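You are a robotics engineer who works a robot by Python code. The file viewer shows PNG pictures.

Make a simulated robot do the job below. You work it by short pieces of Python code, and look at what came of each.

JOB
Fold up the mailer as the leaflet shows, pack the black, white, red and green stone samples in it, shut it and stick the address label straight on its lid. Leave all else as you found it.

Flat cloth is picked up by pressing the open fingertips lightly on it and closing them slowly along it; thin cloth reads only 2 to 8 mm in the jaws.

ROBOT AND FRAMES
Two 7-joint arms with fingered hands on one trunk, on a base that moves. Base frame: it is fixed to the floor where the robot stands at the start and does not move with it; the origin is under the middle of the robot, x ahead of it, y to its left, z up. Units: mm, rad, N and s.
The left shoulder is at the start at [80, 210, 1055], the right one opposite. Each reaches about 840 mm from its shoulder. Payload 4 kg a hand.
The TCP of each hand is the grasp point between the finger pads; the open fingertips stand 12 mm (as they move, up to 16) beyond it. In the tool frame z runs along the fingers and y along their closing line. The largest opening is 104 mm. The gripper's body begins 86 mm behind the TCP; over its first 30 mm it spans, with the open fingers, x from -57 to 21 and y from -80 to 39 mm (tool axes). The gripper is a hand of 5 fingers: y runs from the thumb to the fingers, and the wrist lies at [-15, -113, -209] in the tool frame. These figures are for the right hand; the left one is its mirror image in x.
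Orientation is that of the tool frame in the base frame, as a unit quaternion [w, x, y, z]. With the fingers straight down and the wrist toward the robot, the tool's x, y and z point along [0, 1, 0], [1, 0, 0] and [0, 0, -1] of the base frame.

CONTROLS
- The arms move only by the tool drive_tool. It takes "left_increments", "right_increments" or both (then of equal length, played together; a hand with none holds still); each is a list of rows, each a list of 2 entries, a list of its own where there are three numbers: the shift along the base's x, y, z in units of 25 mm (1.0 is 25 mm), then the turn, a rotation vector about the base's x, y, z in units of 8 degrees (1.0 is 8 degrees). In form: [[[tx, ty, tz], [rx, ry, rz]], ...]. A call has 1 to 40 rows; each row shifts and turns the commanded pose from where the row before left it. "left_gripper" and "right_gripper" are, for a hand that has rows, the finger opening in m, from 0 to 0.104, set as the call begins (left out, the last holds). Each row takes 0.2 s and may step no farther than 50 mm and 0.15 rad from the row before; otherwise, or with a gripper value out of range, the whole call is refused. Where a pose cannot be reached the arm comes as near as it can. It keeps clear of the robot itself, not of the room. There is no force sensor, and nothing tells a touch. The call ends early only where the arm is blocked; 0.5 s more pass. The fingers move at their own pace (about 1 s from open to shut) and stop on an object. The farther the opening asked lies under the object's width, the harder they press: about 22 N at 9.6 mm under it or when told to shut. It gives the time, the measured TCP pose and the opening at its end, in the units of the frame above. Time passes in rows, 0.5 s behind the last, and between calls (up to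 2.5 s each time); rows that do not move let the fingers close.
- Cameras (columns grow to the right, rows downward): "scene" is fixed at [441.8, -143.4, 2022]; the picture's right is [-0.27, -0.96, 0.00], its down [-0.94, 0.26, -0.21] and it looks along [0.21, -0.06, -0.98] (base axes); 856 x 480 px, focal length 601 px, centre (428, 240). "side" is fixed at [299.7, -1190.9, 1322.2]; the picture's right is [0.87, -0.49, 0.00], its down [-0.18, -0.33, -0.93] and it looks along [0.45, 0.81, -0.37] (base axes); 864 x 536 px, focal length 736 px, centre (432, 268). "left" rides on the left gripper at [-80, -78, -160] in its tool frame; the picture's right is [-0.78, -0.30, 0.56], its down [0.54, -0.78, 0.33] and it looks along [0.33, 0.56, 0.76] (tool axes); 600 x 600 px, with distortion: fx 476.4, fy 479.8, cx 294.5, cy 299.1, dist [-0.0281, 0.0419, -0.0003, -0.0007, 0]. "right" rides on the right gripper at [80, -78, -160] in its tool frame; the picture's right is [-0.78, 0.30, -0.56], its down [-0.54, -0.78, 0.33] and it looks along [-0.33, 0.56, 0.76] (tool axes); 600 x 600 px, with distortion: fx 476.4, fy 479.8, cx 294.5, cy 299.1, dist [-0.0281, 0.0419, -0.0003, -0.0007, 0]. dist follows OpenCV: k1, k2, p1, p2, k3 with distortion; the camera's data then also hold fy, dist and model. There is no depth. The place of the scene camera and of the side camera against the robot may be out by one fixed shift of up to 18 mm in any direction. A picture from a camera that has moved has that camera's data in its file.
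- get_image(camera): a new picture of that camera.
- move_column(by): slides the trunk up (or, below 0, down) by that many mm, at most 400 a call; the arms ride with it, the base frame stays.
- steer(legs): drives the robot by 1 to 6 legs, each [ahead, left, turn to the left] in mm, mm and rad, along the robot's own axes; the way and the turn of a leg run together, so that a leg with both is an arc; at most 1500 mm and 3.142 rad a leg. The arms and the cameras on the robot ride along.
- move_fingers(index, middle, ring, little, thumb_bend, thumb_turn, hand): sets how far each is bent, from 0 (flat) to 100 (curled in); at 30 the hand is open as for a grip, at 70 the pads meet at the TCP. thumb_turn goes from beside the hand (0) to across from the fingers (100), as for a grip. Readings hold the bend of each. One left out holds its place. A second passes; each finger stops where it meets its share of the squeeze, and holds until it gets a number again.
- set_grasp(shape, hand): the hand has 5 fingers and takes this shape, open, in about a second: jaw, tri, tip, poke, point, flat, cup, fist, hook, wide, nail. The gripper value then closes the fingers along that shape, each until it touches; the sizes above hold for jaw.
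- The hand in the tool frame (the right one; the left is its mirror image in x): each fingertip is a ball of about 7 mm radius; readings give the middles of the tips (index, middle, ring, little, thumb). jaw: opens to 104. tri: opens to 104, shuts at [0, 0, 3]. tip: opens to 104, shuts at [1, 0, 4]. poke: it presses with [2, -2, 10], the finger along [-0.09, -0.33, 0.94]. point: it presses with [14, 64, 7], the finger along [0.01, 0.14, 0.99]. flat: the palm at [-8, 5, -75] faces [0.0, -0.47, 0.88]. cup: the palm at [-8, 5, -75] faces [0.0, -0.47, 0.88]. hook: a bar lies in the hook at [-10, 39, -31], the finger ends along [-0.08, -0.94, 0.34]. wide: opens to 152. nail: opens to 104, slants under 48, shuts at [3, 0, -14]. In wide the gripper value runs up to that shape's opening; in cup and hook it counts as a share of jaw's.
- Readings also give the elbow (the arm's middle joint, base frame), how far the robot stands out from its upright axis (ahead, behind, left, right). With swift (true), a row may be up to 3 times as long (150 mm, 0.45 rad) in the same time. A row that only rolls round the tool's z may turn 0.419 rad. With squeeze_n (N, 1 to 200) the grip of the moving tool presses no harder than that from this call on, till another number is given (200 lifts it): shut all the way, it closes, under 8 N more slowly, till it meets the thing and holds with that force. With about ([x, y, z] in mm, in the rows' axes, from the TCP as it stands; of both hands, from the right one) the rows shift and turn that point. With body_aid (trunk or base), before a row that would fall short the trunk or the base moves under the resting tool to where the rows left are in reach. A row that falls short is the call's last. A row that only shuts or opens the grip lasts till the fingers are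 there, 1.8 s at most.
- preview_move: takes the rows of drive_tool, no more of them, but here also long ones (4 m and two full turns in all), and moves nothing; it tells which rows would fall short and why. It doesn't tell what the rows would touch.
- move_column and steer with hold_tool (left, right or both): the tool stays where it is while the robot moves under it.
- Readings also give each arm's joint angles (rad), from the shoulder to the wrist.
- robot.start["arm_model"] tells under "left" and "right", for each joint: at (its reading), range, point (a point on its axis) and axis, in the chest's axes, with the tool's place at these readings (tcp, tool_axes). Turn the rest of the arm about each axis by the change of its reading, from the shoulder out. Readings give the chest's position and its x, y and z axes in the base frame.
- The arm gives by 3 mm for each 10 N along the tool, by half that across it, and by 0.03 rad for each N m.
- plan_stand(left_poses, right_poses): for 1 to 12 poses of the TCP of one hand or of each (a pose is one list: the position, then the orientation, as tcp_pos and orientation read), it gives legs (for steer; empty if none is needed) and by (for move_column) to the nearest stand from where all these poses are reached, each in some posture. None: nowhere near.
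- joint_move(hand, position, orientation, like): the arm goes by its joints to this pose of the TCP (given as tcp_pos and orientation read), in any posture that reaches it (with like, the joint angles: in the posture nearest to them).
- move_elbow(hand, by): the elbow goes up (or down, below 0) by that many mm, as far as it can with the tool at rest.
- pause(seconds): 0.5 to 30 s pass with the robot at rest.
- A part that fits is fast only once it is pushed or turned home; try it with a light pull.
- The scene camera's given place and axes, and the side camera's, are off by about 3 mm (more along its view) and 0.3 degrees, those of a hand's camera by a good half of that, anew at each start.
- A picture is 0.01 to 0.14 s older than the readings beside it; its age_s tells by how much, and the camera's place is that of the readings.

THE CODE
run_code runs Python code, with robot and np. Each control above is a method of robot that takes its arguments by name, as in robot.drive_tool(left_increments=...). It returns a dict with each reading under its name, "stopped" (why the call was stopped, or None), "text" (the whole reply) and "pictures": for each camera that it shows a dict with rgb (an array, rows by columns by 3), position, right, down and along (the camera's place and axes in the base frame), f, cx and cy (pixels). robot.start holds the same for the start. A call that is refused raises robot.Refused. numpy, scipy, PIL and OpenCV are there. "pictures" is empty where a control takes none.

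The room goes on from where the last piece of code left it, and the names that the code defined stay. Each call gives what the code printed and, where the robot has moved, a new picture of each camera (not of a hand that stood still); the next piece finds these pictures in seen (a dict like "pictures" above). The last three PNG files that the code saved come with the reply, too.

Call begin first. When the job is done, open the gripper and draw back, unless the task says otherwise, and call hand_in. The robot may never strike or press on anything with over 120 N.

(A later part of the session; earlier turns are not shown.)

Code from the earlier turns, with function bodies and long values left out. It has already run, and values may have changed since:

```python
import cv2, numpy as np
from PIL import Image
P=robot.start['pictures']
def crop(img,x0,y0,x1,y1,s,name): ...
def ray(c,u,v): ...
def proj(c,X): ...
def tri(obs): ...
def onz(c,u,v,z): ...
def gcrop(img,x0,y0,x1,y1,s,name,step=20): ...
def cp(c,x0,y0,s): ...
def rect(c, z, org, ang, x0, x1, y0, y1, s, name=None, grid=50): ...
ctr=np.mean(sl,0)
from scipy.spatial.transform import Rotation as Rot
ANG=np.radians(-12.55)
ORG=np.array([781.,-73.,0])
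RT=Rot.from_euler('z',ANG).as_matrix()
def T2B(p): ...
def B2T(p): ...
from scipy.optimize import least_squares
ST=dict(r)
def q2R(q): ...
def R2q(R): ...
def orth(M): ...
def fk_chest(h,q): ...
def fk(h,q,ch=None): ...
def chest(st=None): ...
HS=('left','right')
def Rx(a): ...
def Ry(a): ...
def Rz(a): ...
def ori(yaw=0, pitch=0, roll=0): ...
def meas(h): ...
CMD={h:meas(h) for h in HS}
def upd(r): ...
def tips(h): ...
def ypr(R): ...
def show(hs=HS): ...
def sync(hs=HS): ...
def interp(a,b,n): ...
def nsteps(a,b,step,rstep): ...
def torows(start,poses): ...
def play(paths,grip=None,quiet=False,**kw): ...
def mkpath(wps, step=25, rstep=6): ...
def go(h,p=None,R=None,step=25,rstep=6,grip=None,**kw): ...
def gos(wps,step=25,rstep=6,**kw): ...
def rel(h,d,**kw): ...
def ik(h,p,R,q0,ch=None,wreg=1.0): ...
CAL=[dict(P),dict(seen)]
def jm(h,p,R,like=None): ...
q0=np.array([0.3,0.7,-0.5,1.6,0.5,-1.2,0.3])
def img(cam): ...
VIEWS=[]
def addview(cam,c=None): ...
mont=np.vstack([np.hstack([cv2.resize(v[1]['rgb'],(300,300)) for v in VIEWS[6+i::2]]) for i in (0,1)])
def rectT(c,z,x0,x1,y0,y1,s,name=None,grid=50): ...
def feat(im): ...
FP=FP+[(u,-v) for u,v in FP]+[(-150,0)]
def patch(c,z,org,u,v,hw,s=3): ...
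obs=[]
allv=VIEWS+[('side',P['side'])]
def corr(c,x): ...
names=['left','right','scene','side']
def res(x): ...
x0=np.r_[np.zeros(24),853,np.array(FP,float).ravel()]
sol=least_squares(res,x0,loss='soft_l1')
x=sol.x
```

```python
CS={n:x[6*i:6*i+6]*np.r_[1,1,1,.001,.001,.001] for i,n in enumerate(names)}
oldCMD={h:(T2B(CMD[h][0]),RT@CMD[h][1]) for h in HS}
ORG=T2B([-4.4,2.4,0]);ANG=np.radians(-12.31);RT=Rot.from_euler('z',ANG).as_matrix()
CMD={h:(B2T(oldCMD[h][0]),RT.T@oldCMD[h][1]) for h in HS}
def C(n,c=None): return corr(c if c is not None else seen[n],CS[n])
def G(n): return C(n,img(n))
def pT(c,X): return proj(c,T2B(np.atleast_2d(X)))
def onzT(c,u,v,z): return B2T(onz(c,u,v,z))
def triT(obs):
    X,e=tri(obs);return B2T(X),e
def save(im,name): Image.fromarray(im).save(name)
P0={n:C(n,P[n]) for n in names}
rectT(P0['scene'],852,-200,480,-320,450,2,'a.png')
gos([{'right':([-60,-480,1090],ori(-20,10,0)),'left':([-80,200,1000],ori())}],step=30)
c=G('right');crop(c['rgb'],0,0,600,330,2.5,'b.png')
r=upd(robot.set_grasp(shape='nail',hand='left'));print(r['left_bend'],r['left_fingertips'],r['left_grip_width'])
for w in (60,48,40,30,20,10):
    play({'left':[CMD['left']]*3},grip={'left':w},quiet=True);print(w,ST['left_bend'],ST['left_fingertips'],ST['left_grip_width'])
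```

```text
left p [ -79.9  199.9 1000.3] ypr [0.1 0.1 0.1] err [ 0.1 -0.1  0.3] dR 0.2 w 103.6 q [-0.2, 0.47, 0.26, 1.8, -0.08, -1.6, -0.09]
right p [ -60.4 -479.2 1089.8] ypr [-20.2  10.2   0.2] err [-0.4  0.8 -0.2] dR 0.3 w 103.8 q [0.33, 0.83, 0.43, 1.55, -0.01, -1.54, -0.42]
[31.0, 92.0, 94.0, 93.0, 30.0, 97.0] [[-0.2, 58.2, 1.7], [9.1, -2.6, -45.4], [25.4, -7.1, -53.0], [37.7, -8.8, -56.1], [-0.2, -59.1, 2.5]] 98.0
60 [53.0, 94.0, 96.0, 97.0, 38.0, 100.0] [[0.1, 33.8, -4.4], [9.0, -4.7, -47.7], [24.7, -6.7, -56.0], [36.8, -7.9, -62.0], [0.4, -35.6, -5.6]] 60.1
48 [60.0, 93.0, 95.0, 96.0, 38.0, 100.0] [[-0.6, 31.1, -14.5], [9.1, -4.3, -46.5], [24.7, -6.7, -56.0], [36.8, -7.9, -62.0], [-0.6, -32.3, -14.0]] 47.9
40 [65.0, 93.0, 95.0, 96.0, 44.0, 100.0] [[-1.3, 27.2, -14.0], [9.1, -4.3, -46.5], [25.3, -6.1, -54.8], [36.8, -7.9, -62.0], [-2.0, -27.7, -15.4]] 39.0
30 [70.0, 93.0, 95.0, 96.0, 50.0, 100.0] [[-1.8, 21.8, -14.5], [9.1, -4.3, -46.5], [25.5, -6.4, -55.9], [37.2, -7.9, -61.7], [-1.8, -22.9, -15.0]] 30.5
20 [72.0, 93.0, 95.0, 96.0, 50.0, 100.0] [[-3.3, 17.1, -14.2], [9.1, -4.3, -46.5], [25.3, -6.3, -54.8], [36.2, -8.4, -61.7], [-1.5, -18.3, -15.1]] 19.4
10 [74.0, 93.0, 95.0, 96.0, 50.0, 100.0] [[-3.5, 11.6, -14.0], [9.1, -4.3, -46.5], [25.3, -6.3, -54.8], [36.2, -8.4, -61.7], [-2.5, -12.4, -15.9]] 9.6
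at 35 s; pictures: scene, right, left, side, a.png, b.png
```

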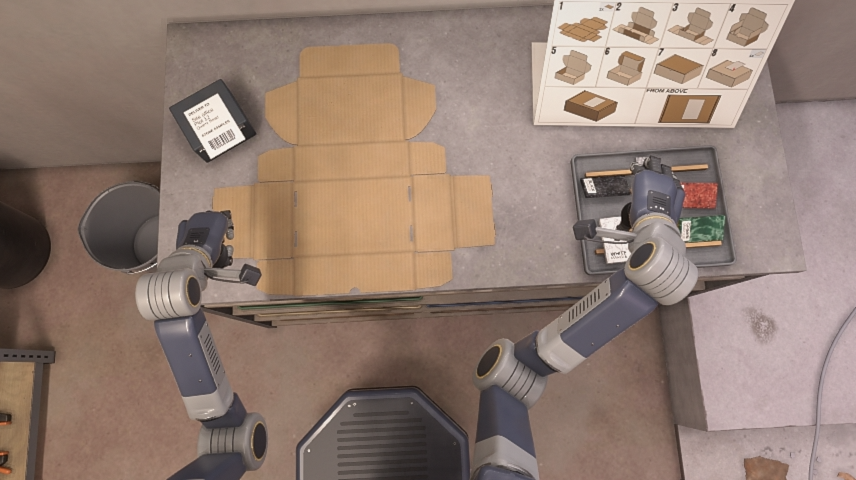

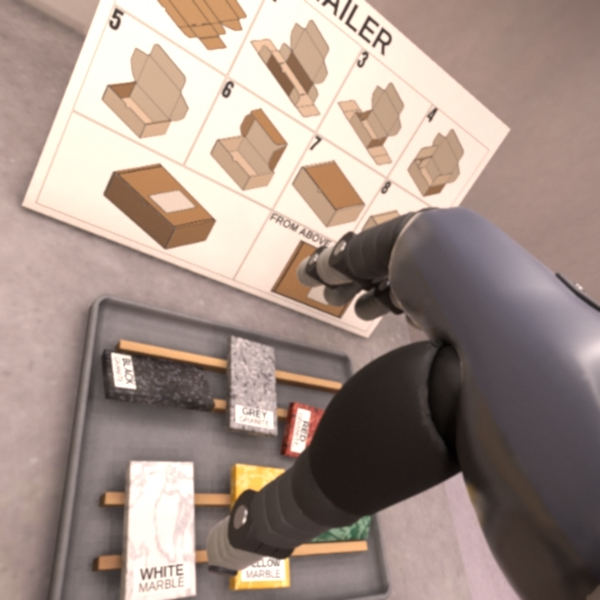

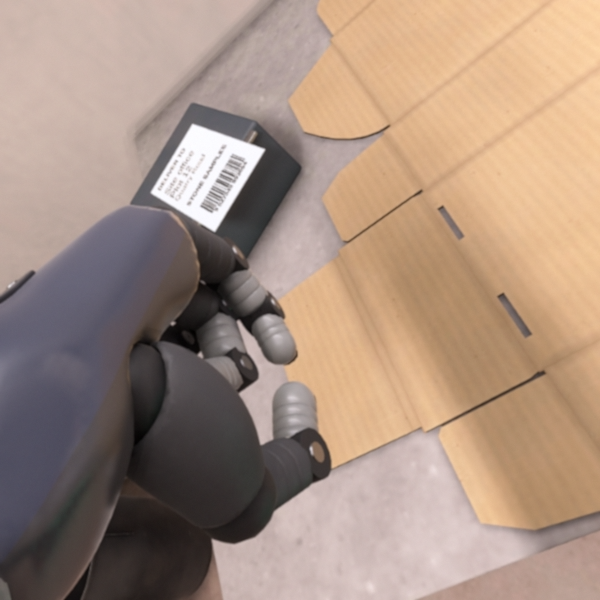

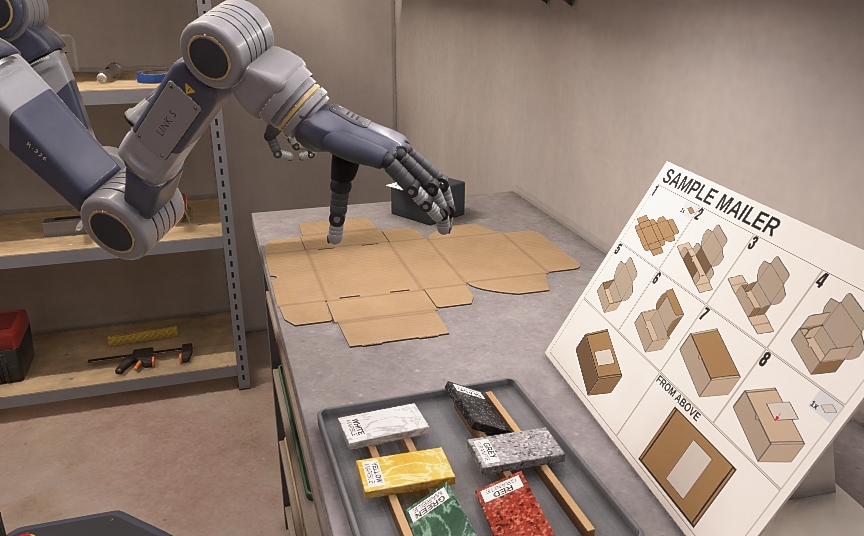

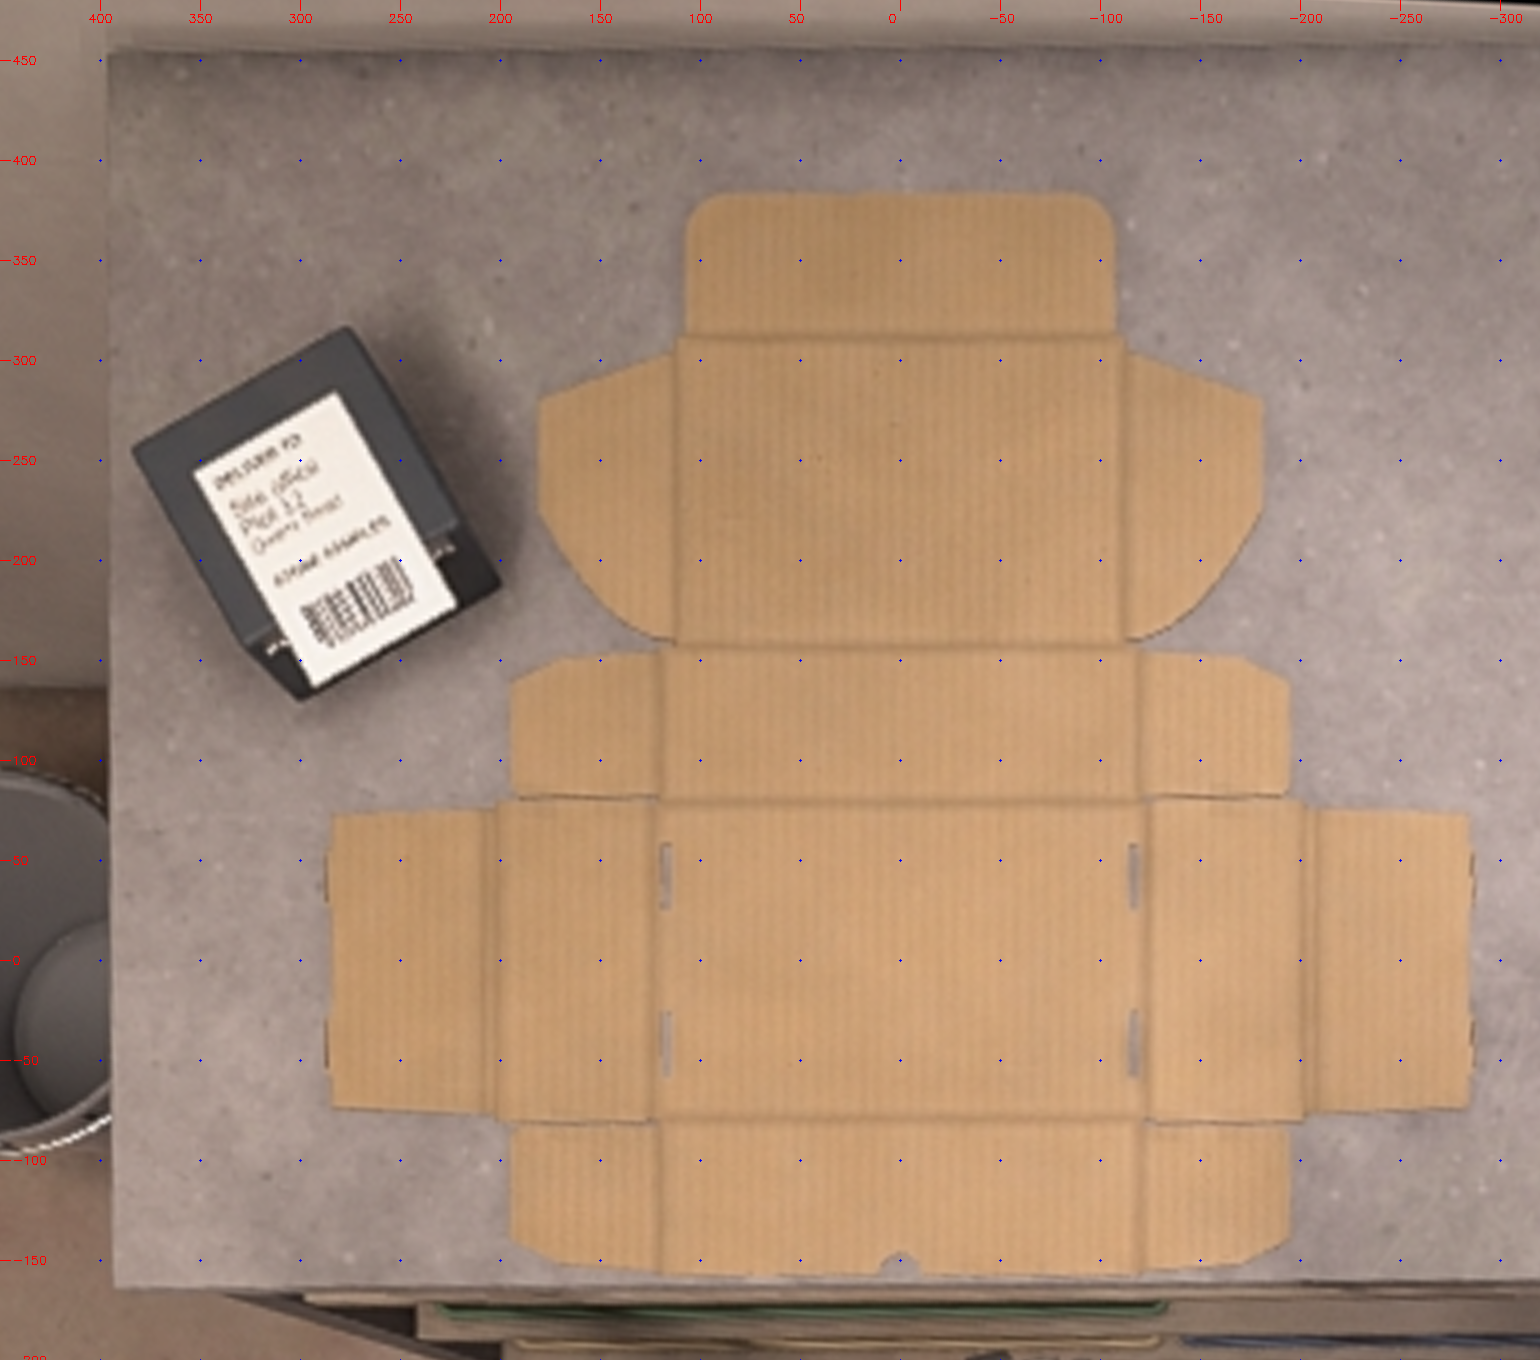

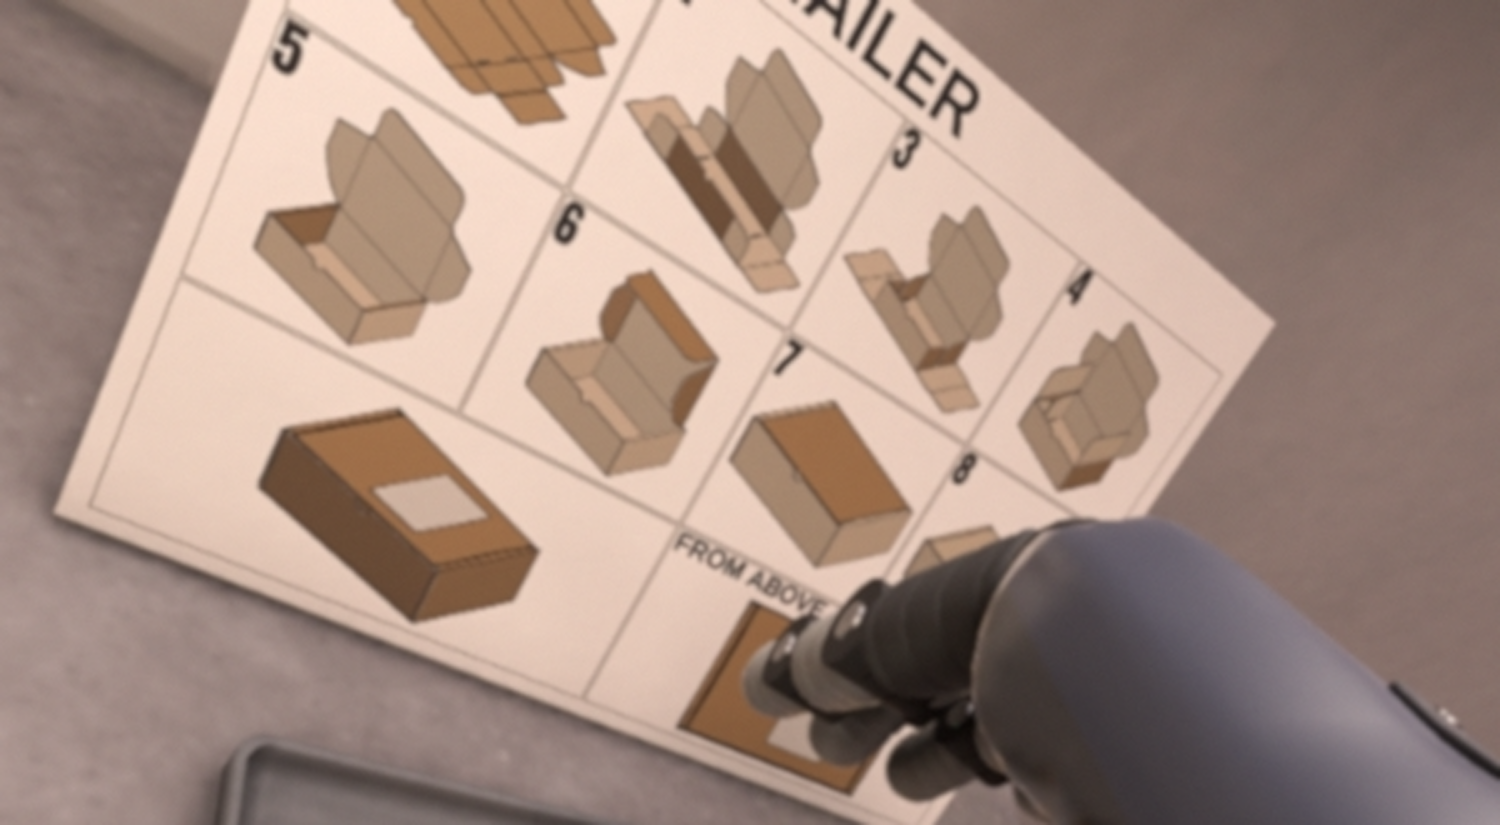

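```python
def camT(h,p,R):
    # nominal camera pose (table frame) for hand pose
    sg=1 if h=='right' else -1
    pos=p+R@np.array([80*sg,-78,-160.])
    A=orth(np.array([[-0.78,0.30*sg,-0.56*sg],[-0.54*sg,-0.78,0.33],[-0.33*sg,0.56,0.76]]).T)
    return pos,R@A
def lookpose(h,R,target,dist,pix=(150,200)):
    pos,A=camT(h,np.zeros(3),R);d=np.array([(pix[0]-294.5)/476,(pix[1]-299)/480,1]);d=A@d/np.linalg.norm(d)
    return np.array(target)-d*dist-pos,d
for ypr_ in [(60,30,0),(70,30,0),(60,20,20),(70,35,0)]:
    R=ori(*ypr_);p,d=lookpose('right',R,[-80,150,1100],300,(170,170));q,e=ik('right',p,R,q0);print(ypr_,p,np.round(d,2).tolist(),np.round(q,2).tolist(),e)
```

```text
(60, 30, 0) [ -74.2   -8.5 1102.9] [0.46, 0.82, -0.34] [0.34, 0.64, -0.52, 1.67, 1.08, -1.25, -0.6] 0.007666461346380339
(70, 30, 0) [ -46.8   -5.1 1102.9] [0.31, 0.89, -0.34] [0.24, 0.77, -0.39, 1.41, 1.24, -1.35, -0.83] 0.009624352745435697
(60, 20, 20) [ -69.6   -8.2 1095.8] [0.27, 0.84, -0.46] [0.23, 0.8, -0.4, 1.4, 1.17, -1.47, -0.4] 0.00669151230488338
(70, 35, 0) [ -46.7   -4.9 1091.1] [0.32, 0.91, -0.26] [0.24, 0.7, -0.35, 1.4, 1.29, -1.3, -0.94] 0.010756708273223751
at 35 s; pictures: none, as the robot has not moved
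```

```python
R=ori(70,35,0);p,d=lookpose('right',R,[-80,170,1110],290,(170,170))
q,e=ik('left',[-80,170,1070],ori(-20),q0);jm('left',[-80,170,1070],ori(-20),q)
q,e=ik('right',p,R,q0);jm('right',p,R,q)
shots=[]
def shot(lbl):
    c=G('right');shots.append((lbl,c,meas('left'),list(ST['left_fingertips']),list(ST['left_bend'])));print(lbl,ST['left_bend'],ST['left_fingertips'])
def grip(h,w,n=3,**kw): return play({h:[CMD[h]]*n},grip={h:w},quiet=True,**kw)
def shape(h,s): upd(robot.set_grasp(shape=s,hand=h))
def fing(h,**k): upd(robot.move_fingers(hand=h,**k))
grip('left',40);shot('nail40')
shape('left','jaw');shot('jaw')
grip('left',0);shot('jaw0')
for s in ('poke','point','flat'):
    shape('left',s);shot(s)
mont=np.vstack([np.hstack([cv2.resize(s[1]['rgb'][0:380,0:380],(570,570),interpolation=cv2.INTER_CUBIC) for s in shots[i:i+3]]) for i in (0,3)]);save(mont,'a.png')
```

```text
left p [ -80.2  169.4 1070.1] ypr [-20.2  -0.    0. ] err [-0.2 -0.6  0.1] dR 0.2 w 9.7 q [0.72, 0.94, -0.97, 1.78, 0.76, -1.56, 0.26]
right p [ -43.1   24.8 1098.9] ypr [70.1 35.   0.2] err [0.5 0.5 0.4] dR 0.2 w 103.8 q [0.42, 0.83, -0.78, 1.4, 1.49, -1.06, -0.84]
nail40 [65.0, 93.0, 95.0, 96.0, 43.0, 100.0] [[-1.3, 27.1, -14.6], [9.1, -4.3, -46.5], [25.3, -6.3, -54.8], [36.2, -8.4, -61.7], [-1.9, -28.0, -14.6]]
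jaw [33.0, 33.0, 34.0, 41.0, 30.0, 97.0] [[-6.0, 55.3, 4.8], [11.0, 54.4, 4.1], [27.8, 53.6, 2.4], [44.1, 46.7, -14.1], [-0.7, -58.9, 1.7]]
jaw0 [71.0, 71.0, 71.0, 46.0, 72.0, 100.0] [[-9.2, 2.3, 4.2], [10.7, 2.5, 2.5], [27.6, 3.9, -0.8], [42.9, 42.1, -11.6], [0.4, 0.0, -0.3]]
poke [69.0, 90.0, 91.0, 92.0, 100.0, 94.0] [[-1.9, 3.1, 4.2], [9.3, -4.0, -42.3], [25.2, -7.5, -48.7], [38.0, -8.2, -55.4], [-11.0, 1.1, -37.2]]
point [26.0, 96.0, 96.0, 96.0, 100.0, 58.0] [[-14.2, 63.5, 0.8], [9.9, -7.2, -52.0], [24.5, -10.4, -57.2], [38.8, -11.2, -61.0], [-17.9, 32.6, -25.7]]
flat [2.0, 2.0, 9.0, 14.0, 33.0, 23.0] [[-12.1, 92.3, -20.8], [11.2, 102.5, -16.0], [31.7, 88.2, -15.8], [55.6, 66.6, -29.5], [-39.5, 56.3, -48.2]]
at 52 s; pictures: scene, right, left, side, a.png
```

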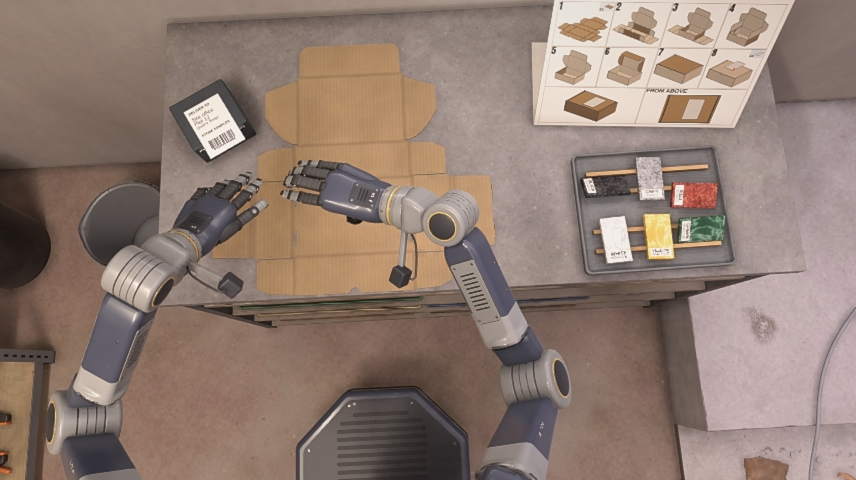

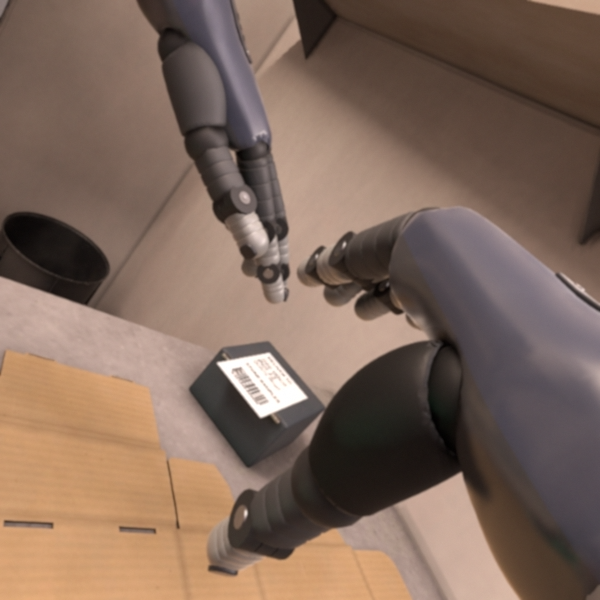

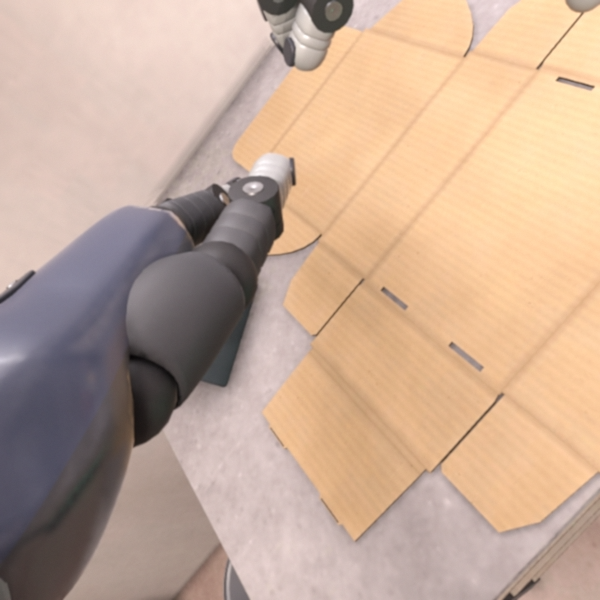

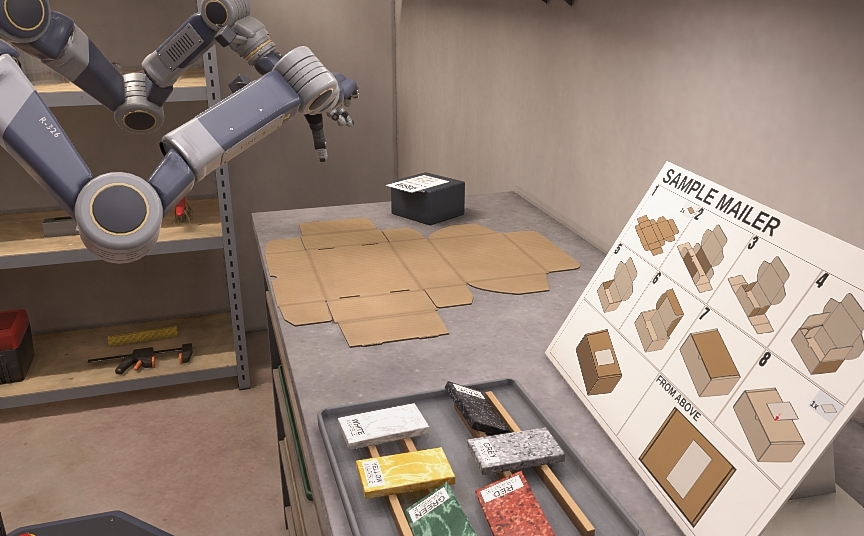

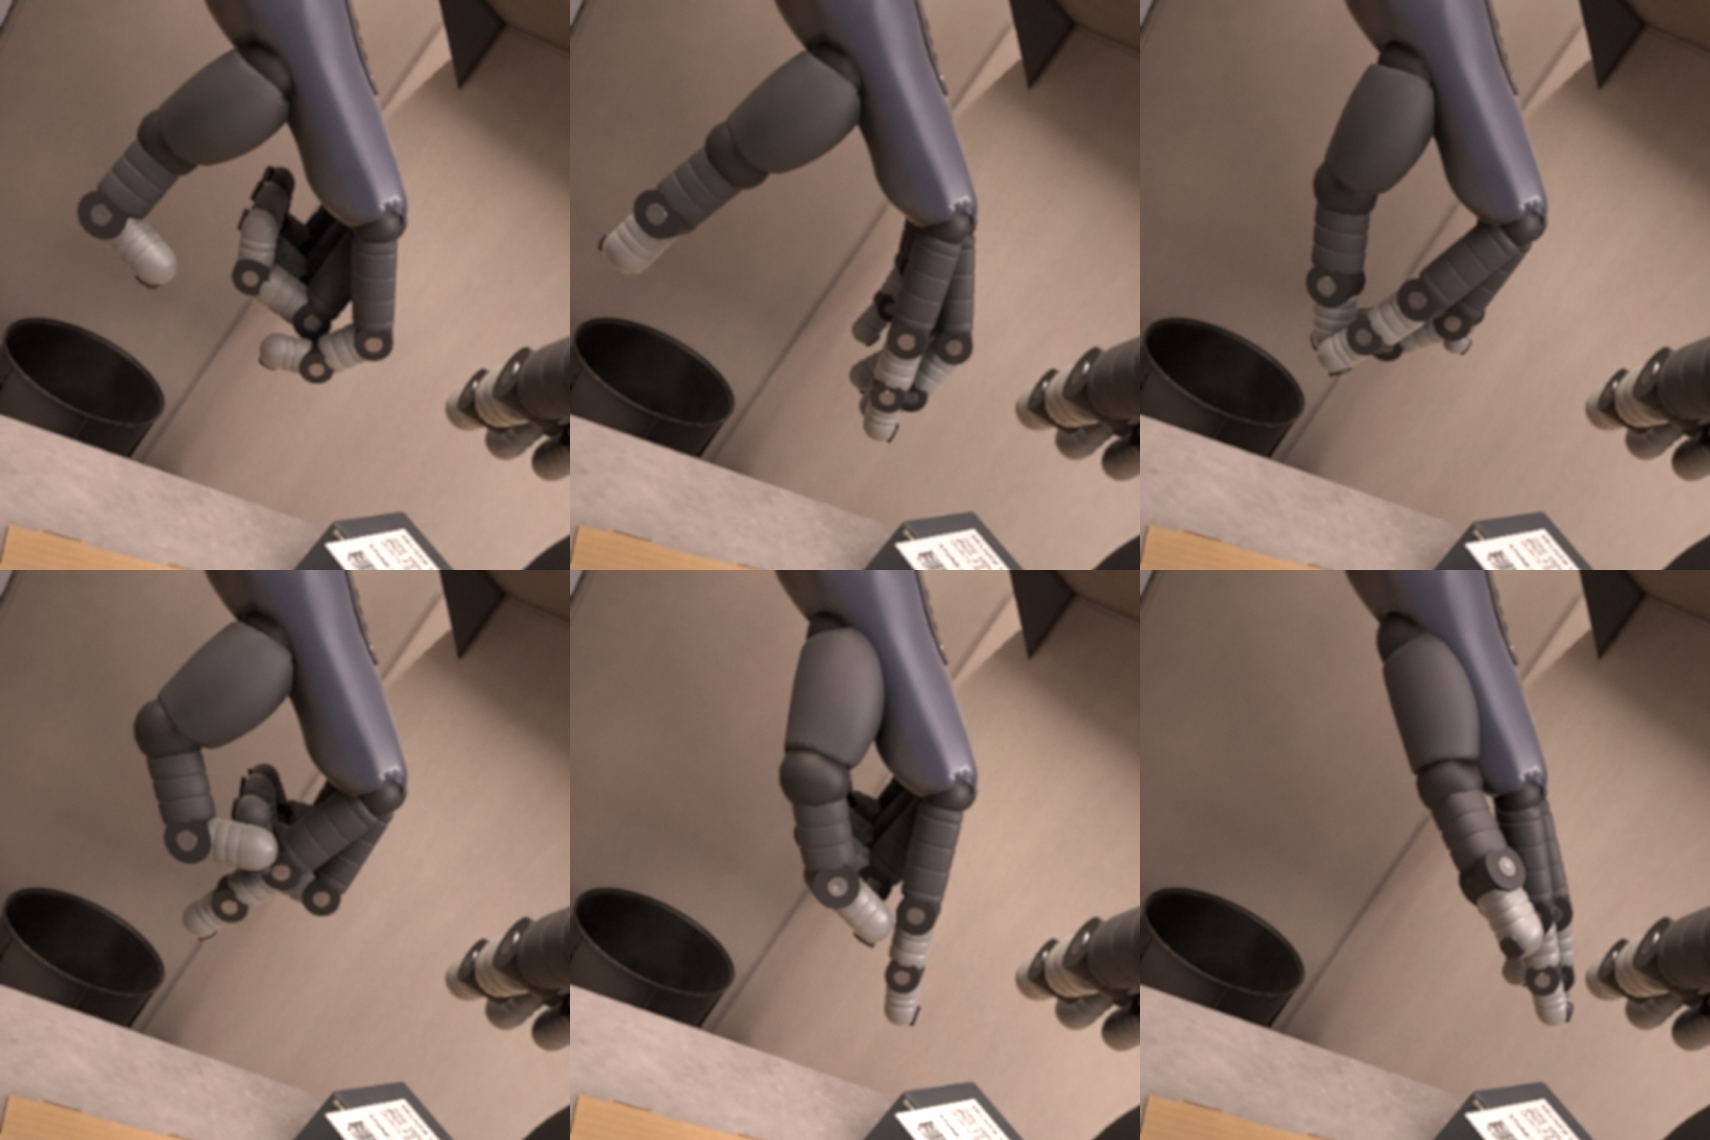

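```python
def planeview(c,o,ex,ey,a0,a1,b0,b1,s,grid=20):
    # picture right = ex (a), picture down = ey (b); table frame
    A,B=np.meshgrid(np.arange(a0,a1,1/s),np.arange(b0,b1,1/s))
    X=np.array(o,float)+A[...,None]*np.array(ex,float)+B[...,None]*np.array(ey,float)
    p=pT(c,X.reshape(-1,3)).reshape(A.shape+(2,)).astype(np.float32)
    im=cv2.remap(c['rgb'],p[...,0],p[...,1],cv2.INTER_CUBIC).copy()
    if grid:
        for a in range(int(np.ceil(a0/grid))*grid,int(a1),grid):
            cv2.putText(im,str(a),(int((a-a0)*s)-10,12),0,0.4,(255,255,0),1)
            for b in range(int(np.ceil(b0/grid))*grid,int(b1),grid): cv2.circle(im,(int((a-a0)*s),int((b-b0)*s)),1,(0,255,255),-1)
        for b in range(int(np.ceil(b0/grid))*grid,int(b1),grid): cv2.putText(im,str(b),(2,int((b-b0)*s)+4),0,0.4,(255,255,0),1)
    return im
ims=[]
for lbl,c,(p,R),ft,bd in shots:
    im=planeview(c,p-3*R[:,0],R[:,1],R[:,2],-85,115,-140,25,3)
    im=np.clip(im*1.5,0,255).astype(np.uint8)
    for t in (ft[0],ft[4]): cv2.circle(im,(int((t[1]+85)*3),int((t[2]+140)*3)),21,(255,0,0),1)
    ims.append(im)
save(np.vstack([np.hstack(ims[:3]),np.hstack(ims[3:])]),'a.png')
```

```text
at 52 s; pictures: a.png
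```

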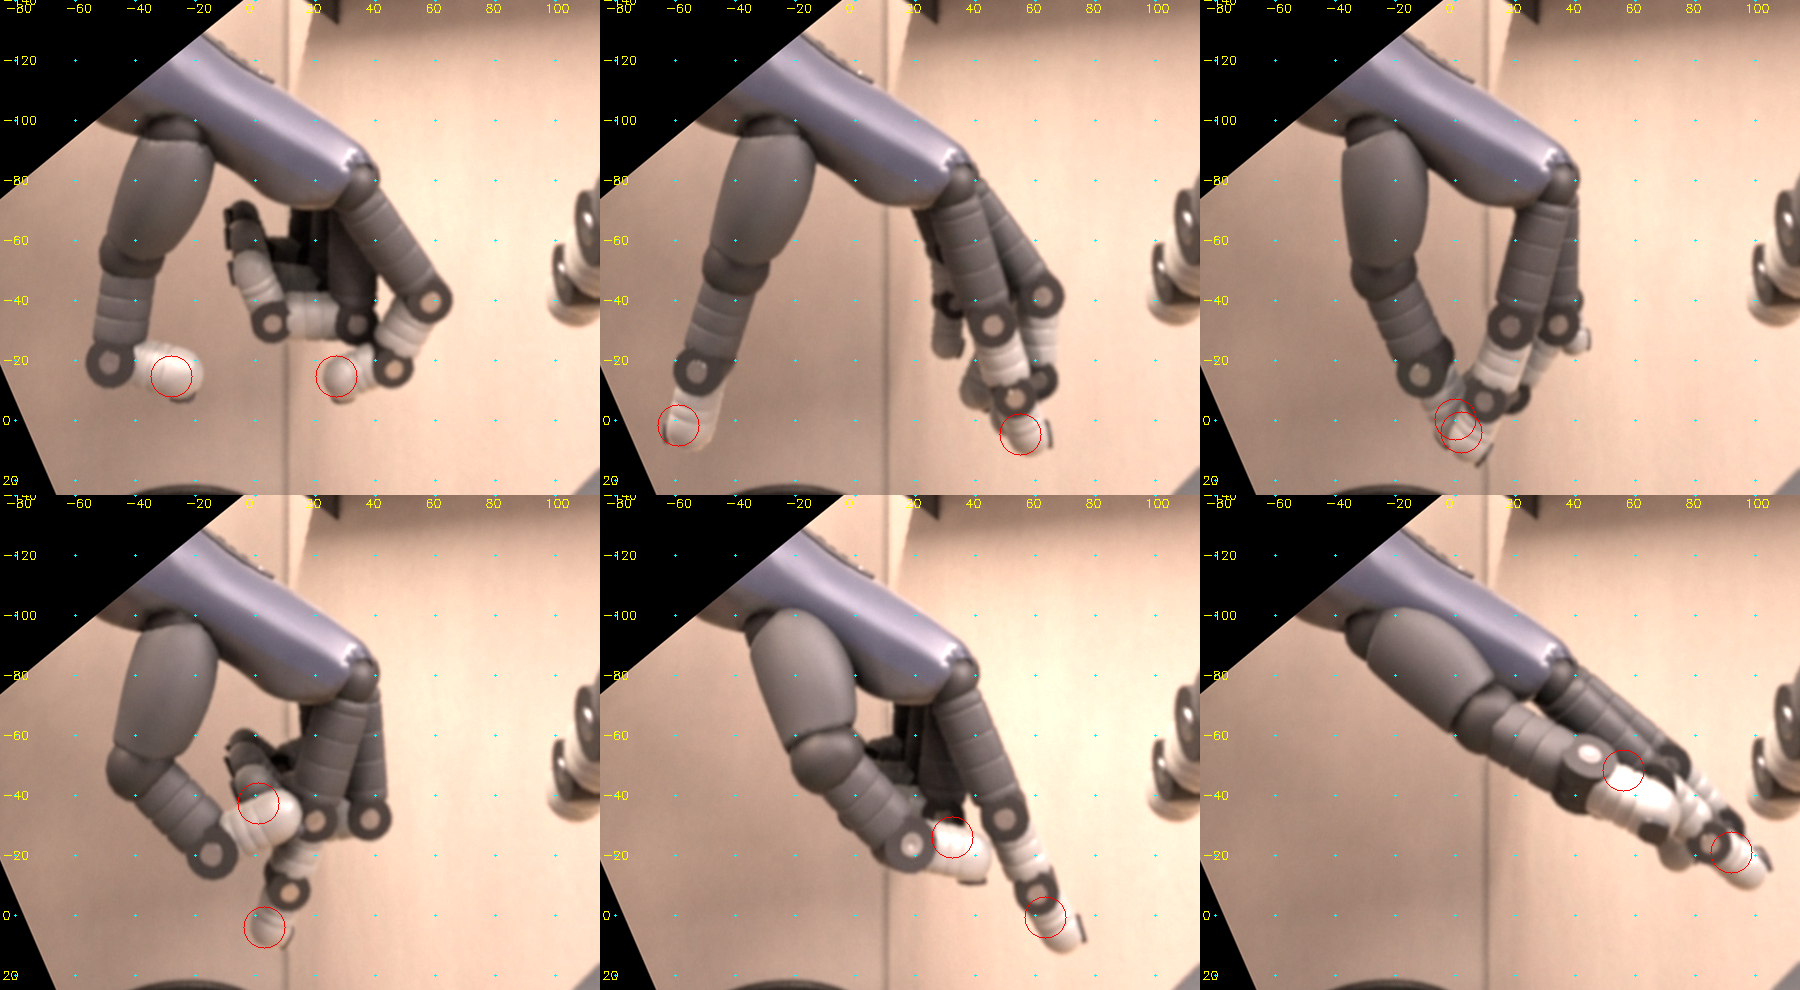

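```python
shape('left','jaw')
q,e=ik('right',[-130,-220,1050],ori(20),q0);jm('right',[-130,-220,1050],ori(20),q)
q,e=ik('left',[-130,220,1050],ori(-20),q0);jm('left',[-130,220,1050],ori(-20),q)
def base():
    x,y,h=ST['robot x, y, heading'];return B2T([x,y,0])[:2],np.degrees(h-ANG)
def drive(u,v,hd=0,**kw):
    x,y,h=ST['robot x, y, heading'];d=Rot.from_euler('z',-h).as_matrix()@(T2B([u,v,0])-np.array([x,y,0]))
    r=upd(robot.steer(legs=[[float(d[0]),float(d[1]),float(ANG+np.radians(hd)-h)]],**kw))
    if r['stopped']: print('STOPPED',r['stopped'])
    sync();print('base',base())
def column(by,**kw):
    r=upd(robot.move_column(by=by,**kw))
    if r['stopped']: print('STOPPED',r['stopped'])
    sync();print('chest',B2T(ST['chest position']))
print(base())
drive(-495,0)
column(-30)
show()
```

```text
right p [-130.  -220.8 1050.5] ypr [20.1 -0.1  0.1] err [-0.  -0.8  0.5] dR 0.2 w 103.8 q [1.03, 0.83, -1.04, 1.94, 0.83, -1.56, 0.11]
left p [-129.8  220.7 1050. ] ypr [-20.    0.2   0. ] err [ 0.2  0.7 -0. ] dR 0.2 w 95.9 q [0.98, 0.79, -1.02, 1.96, 0.78, -1.58, 0.12]
(array([-607.4,    4. ]), np.float64(-0.35236727239119264))
base (array([-499.4,    0.2]), np.float64(-0.008592595312698416))
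chest [-498.4    2.6 1257.6]
left p [ -21.9  220.  1019.2] ypr [-19.6   0.1   0.1] err [0. 0. 0.] dR 0.0 w 95.9 q [0.99, 0.78, -1.02, 1.96, 0.78, -1.58, 0.11]
right p [ -20.4 -220.6 1020.6] ypr [20.3  0.   0.2] err [0. 0. 0.] dR 0.0 w 103.8 q [1.03, 0.82, -1.05, 1.94, 0.82, -1.55, 0.1]
at 60 s; pictures: scene, right, left, side
```

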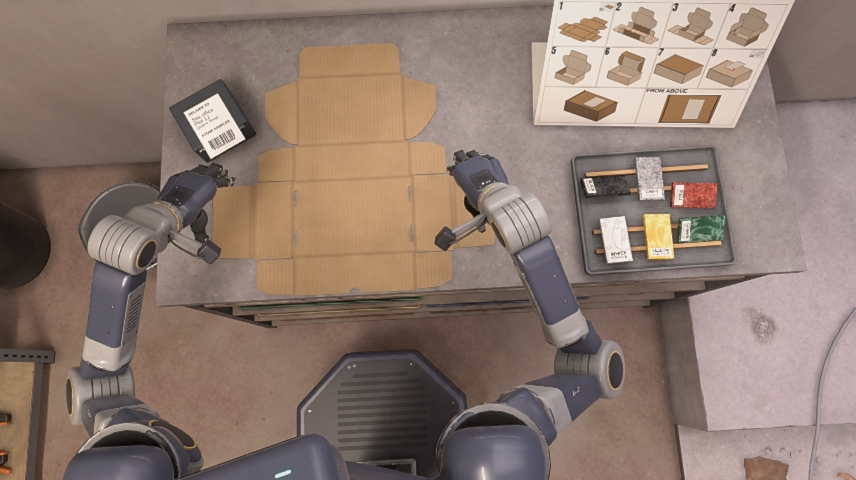

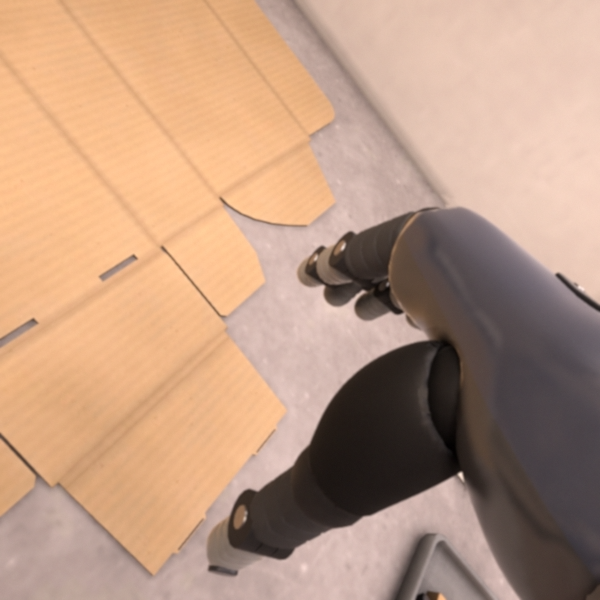

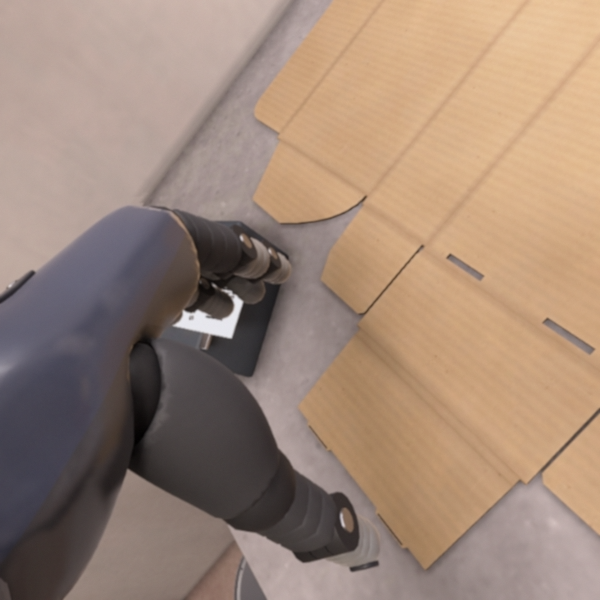

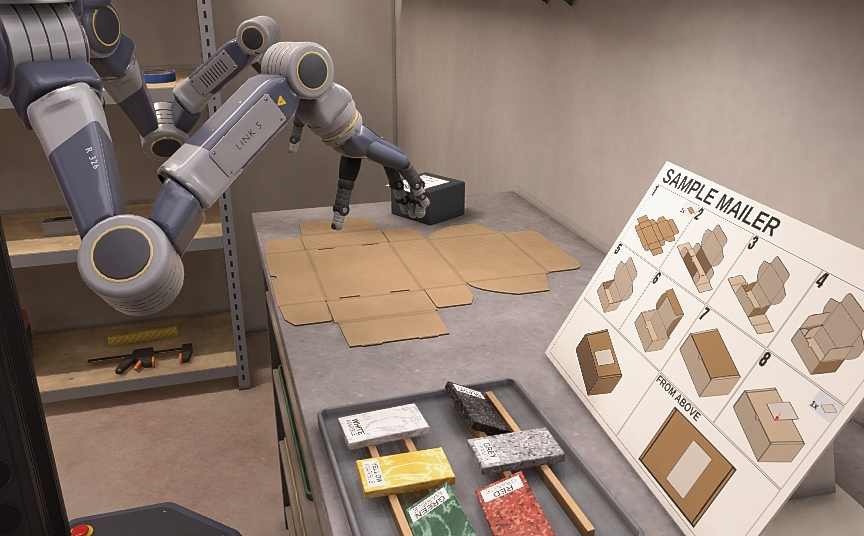

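```python
grip('left',104)
go('right',[-60,-300,1020],ori(30))
q,e=ik('left',[0,20,960],ori(-90),np.array(ST['left_joint angles']));print(np.round(q,2),e)
go('left',[0,20,960],ori(-90))
go('left',[0,20,872],step=15)
for z in np.arange(868,857,-1.5):
    go('left',[0,20,z],quiet=True);p,R=meas('left');print(z,p,ypr(R),tips('left')[:,2],ST['left_bend'])
    if p[2]-z>2.0: break
```

```text
right p [ -58.9 -298.9 1019.3] ypr [30.   0.   0.2] err [ 1.1  1.1 -0.7] dR 0.2 w 103.8 q [1.3, 0.8, -0.99, 1.9, 1.09, -1.6, -0.32]
[ 0.3  0.9 -1.   1.3  1.3 -1.5 -0.9] 0.01104118101255669
left p [  1.4  18.  960.9] ypr [-90.1  -0.2  -0.1] err [ 1.4 -2.   0.9] dR 0.3 w 95.9 q [0.39, 0.99, -1.06, 1.31, 1.36, -1.42, -0.88]
left p [  1.1  18.3 872.3] ypr [-90.1  -0.2  -0.1] err [ 1.1 -1.7  0.3] dR 0.3 w 95.9 q [0.39, 0.86, -1.13, 1.19, 1.3, -1.27, -1.03]
868.0 [  1.3  19.8 867.4] [-90.1  -0.2  -0.1] [864.4 863.  867.2 885.7 866.4] [30.0, 30.0, 30.0, 30.0, 34.0, 97.0]
866.5 [  0.3  19.1 865.7] [-90.1  -0.2  -0.1] [862.7 861.3 865.5 884.  864.7] [30.0, 30.0, 30.0, 30.0, 34.0, 97.0]
865.0 [  1.3  18.6 864.6] [-90.1  -0.2  -0.1] [861.6 860.2 864.4 882.9 863.6] [30.0, 30.0, 30.0, 30.0, 34.0, 97.0]
863.5 [ -0.6  17.9 864.3] [-90.1   0.1  -0.1] [861.6 860.3 864.5 883.  863. ] [30.0, 30.0, 30.0, 30.0, 34.0, 97.0]
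862.0 [ -0.3  18.  863.9] [-90.1   0.3  -0.2] [861.4 860.  864.2 882.6 862.4] [30.0, 30.0, 30.0, 30.0, 34.0, 97.0]
860.5 [ -1.   18.7 864.1] [-90.1   0.5  -0.2] [861.8 861.  864.6 883.1 862.4] [30.0, 30.0, 30.0, 30.0, 34.0, 97.0]
at 73 s; pictures: scene, right, left, side
```

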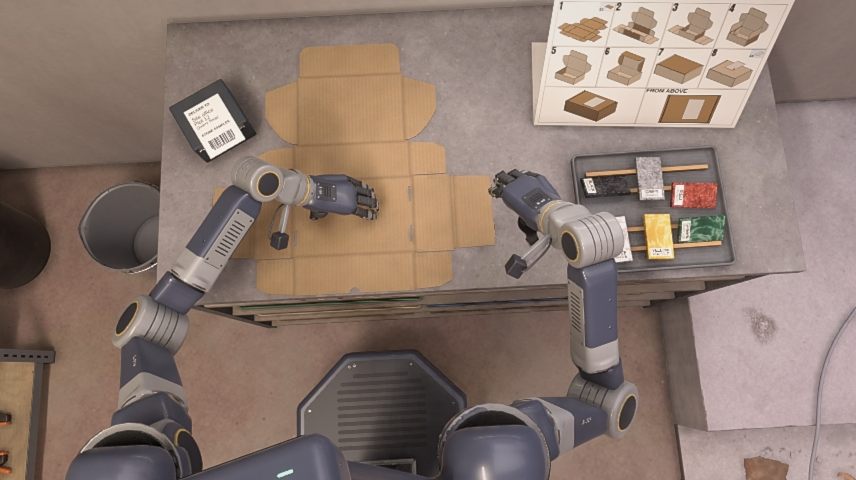

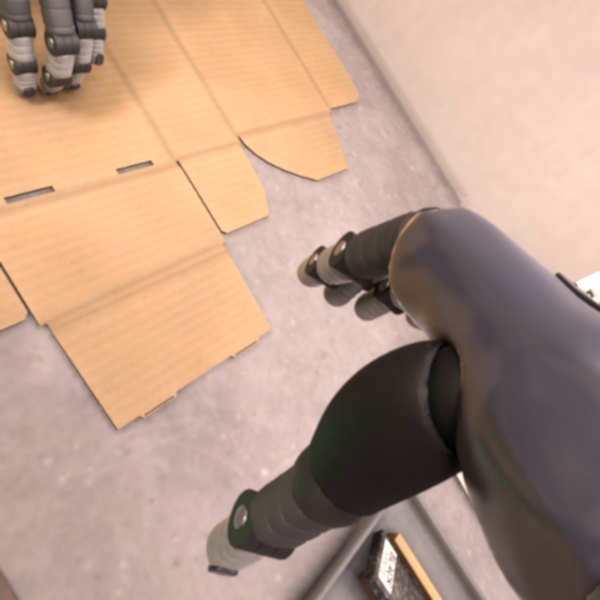

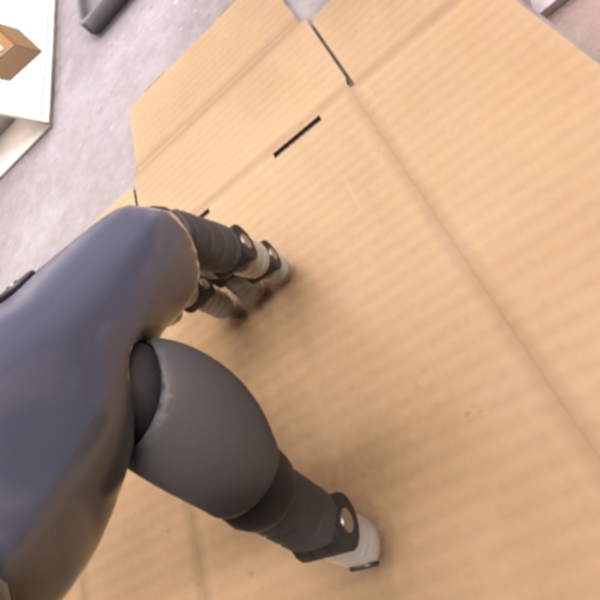

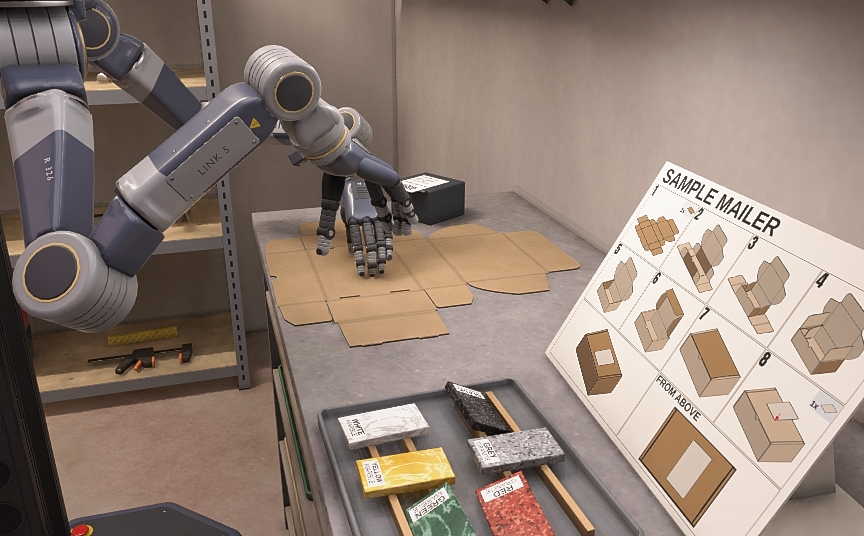

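```python
ZT=850.0
go('left',[0,20,862],quiet=True)
go('left',[-40,20,862],step=5)
def top(name='a.png',z=852.5,box=(-250,420,-330,330),s=2): return rectT(G('scene'),z,*box,s,name)
top();
```

```text
left p [-40.7  17.6 864.8] ypr [-90.    0.4  -0.2] err [-0.7 -2.4  2.8] dR 0.4 w 95.9 q [0.49, 0.74, -1.18, 1.36, 1.21, -1.28, -0.97]
at 77 s; pictures: scene, left, side, a.png
```

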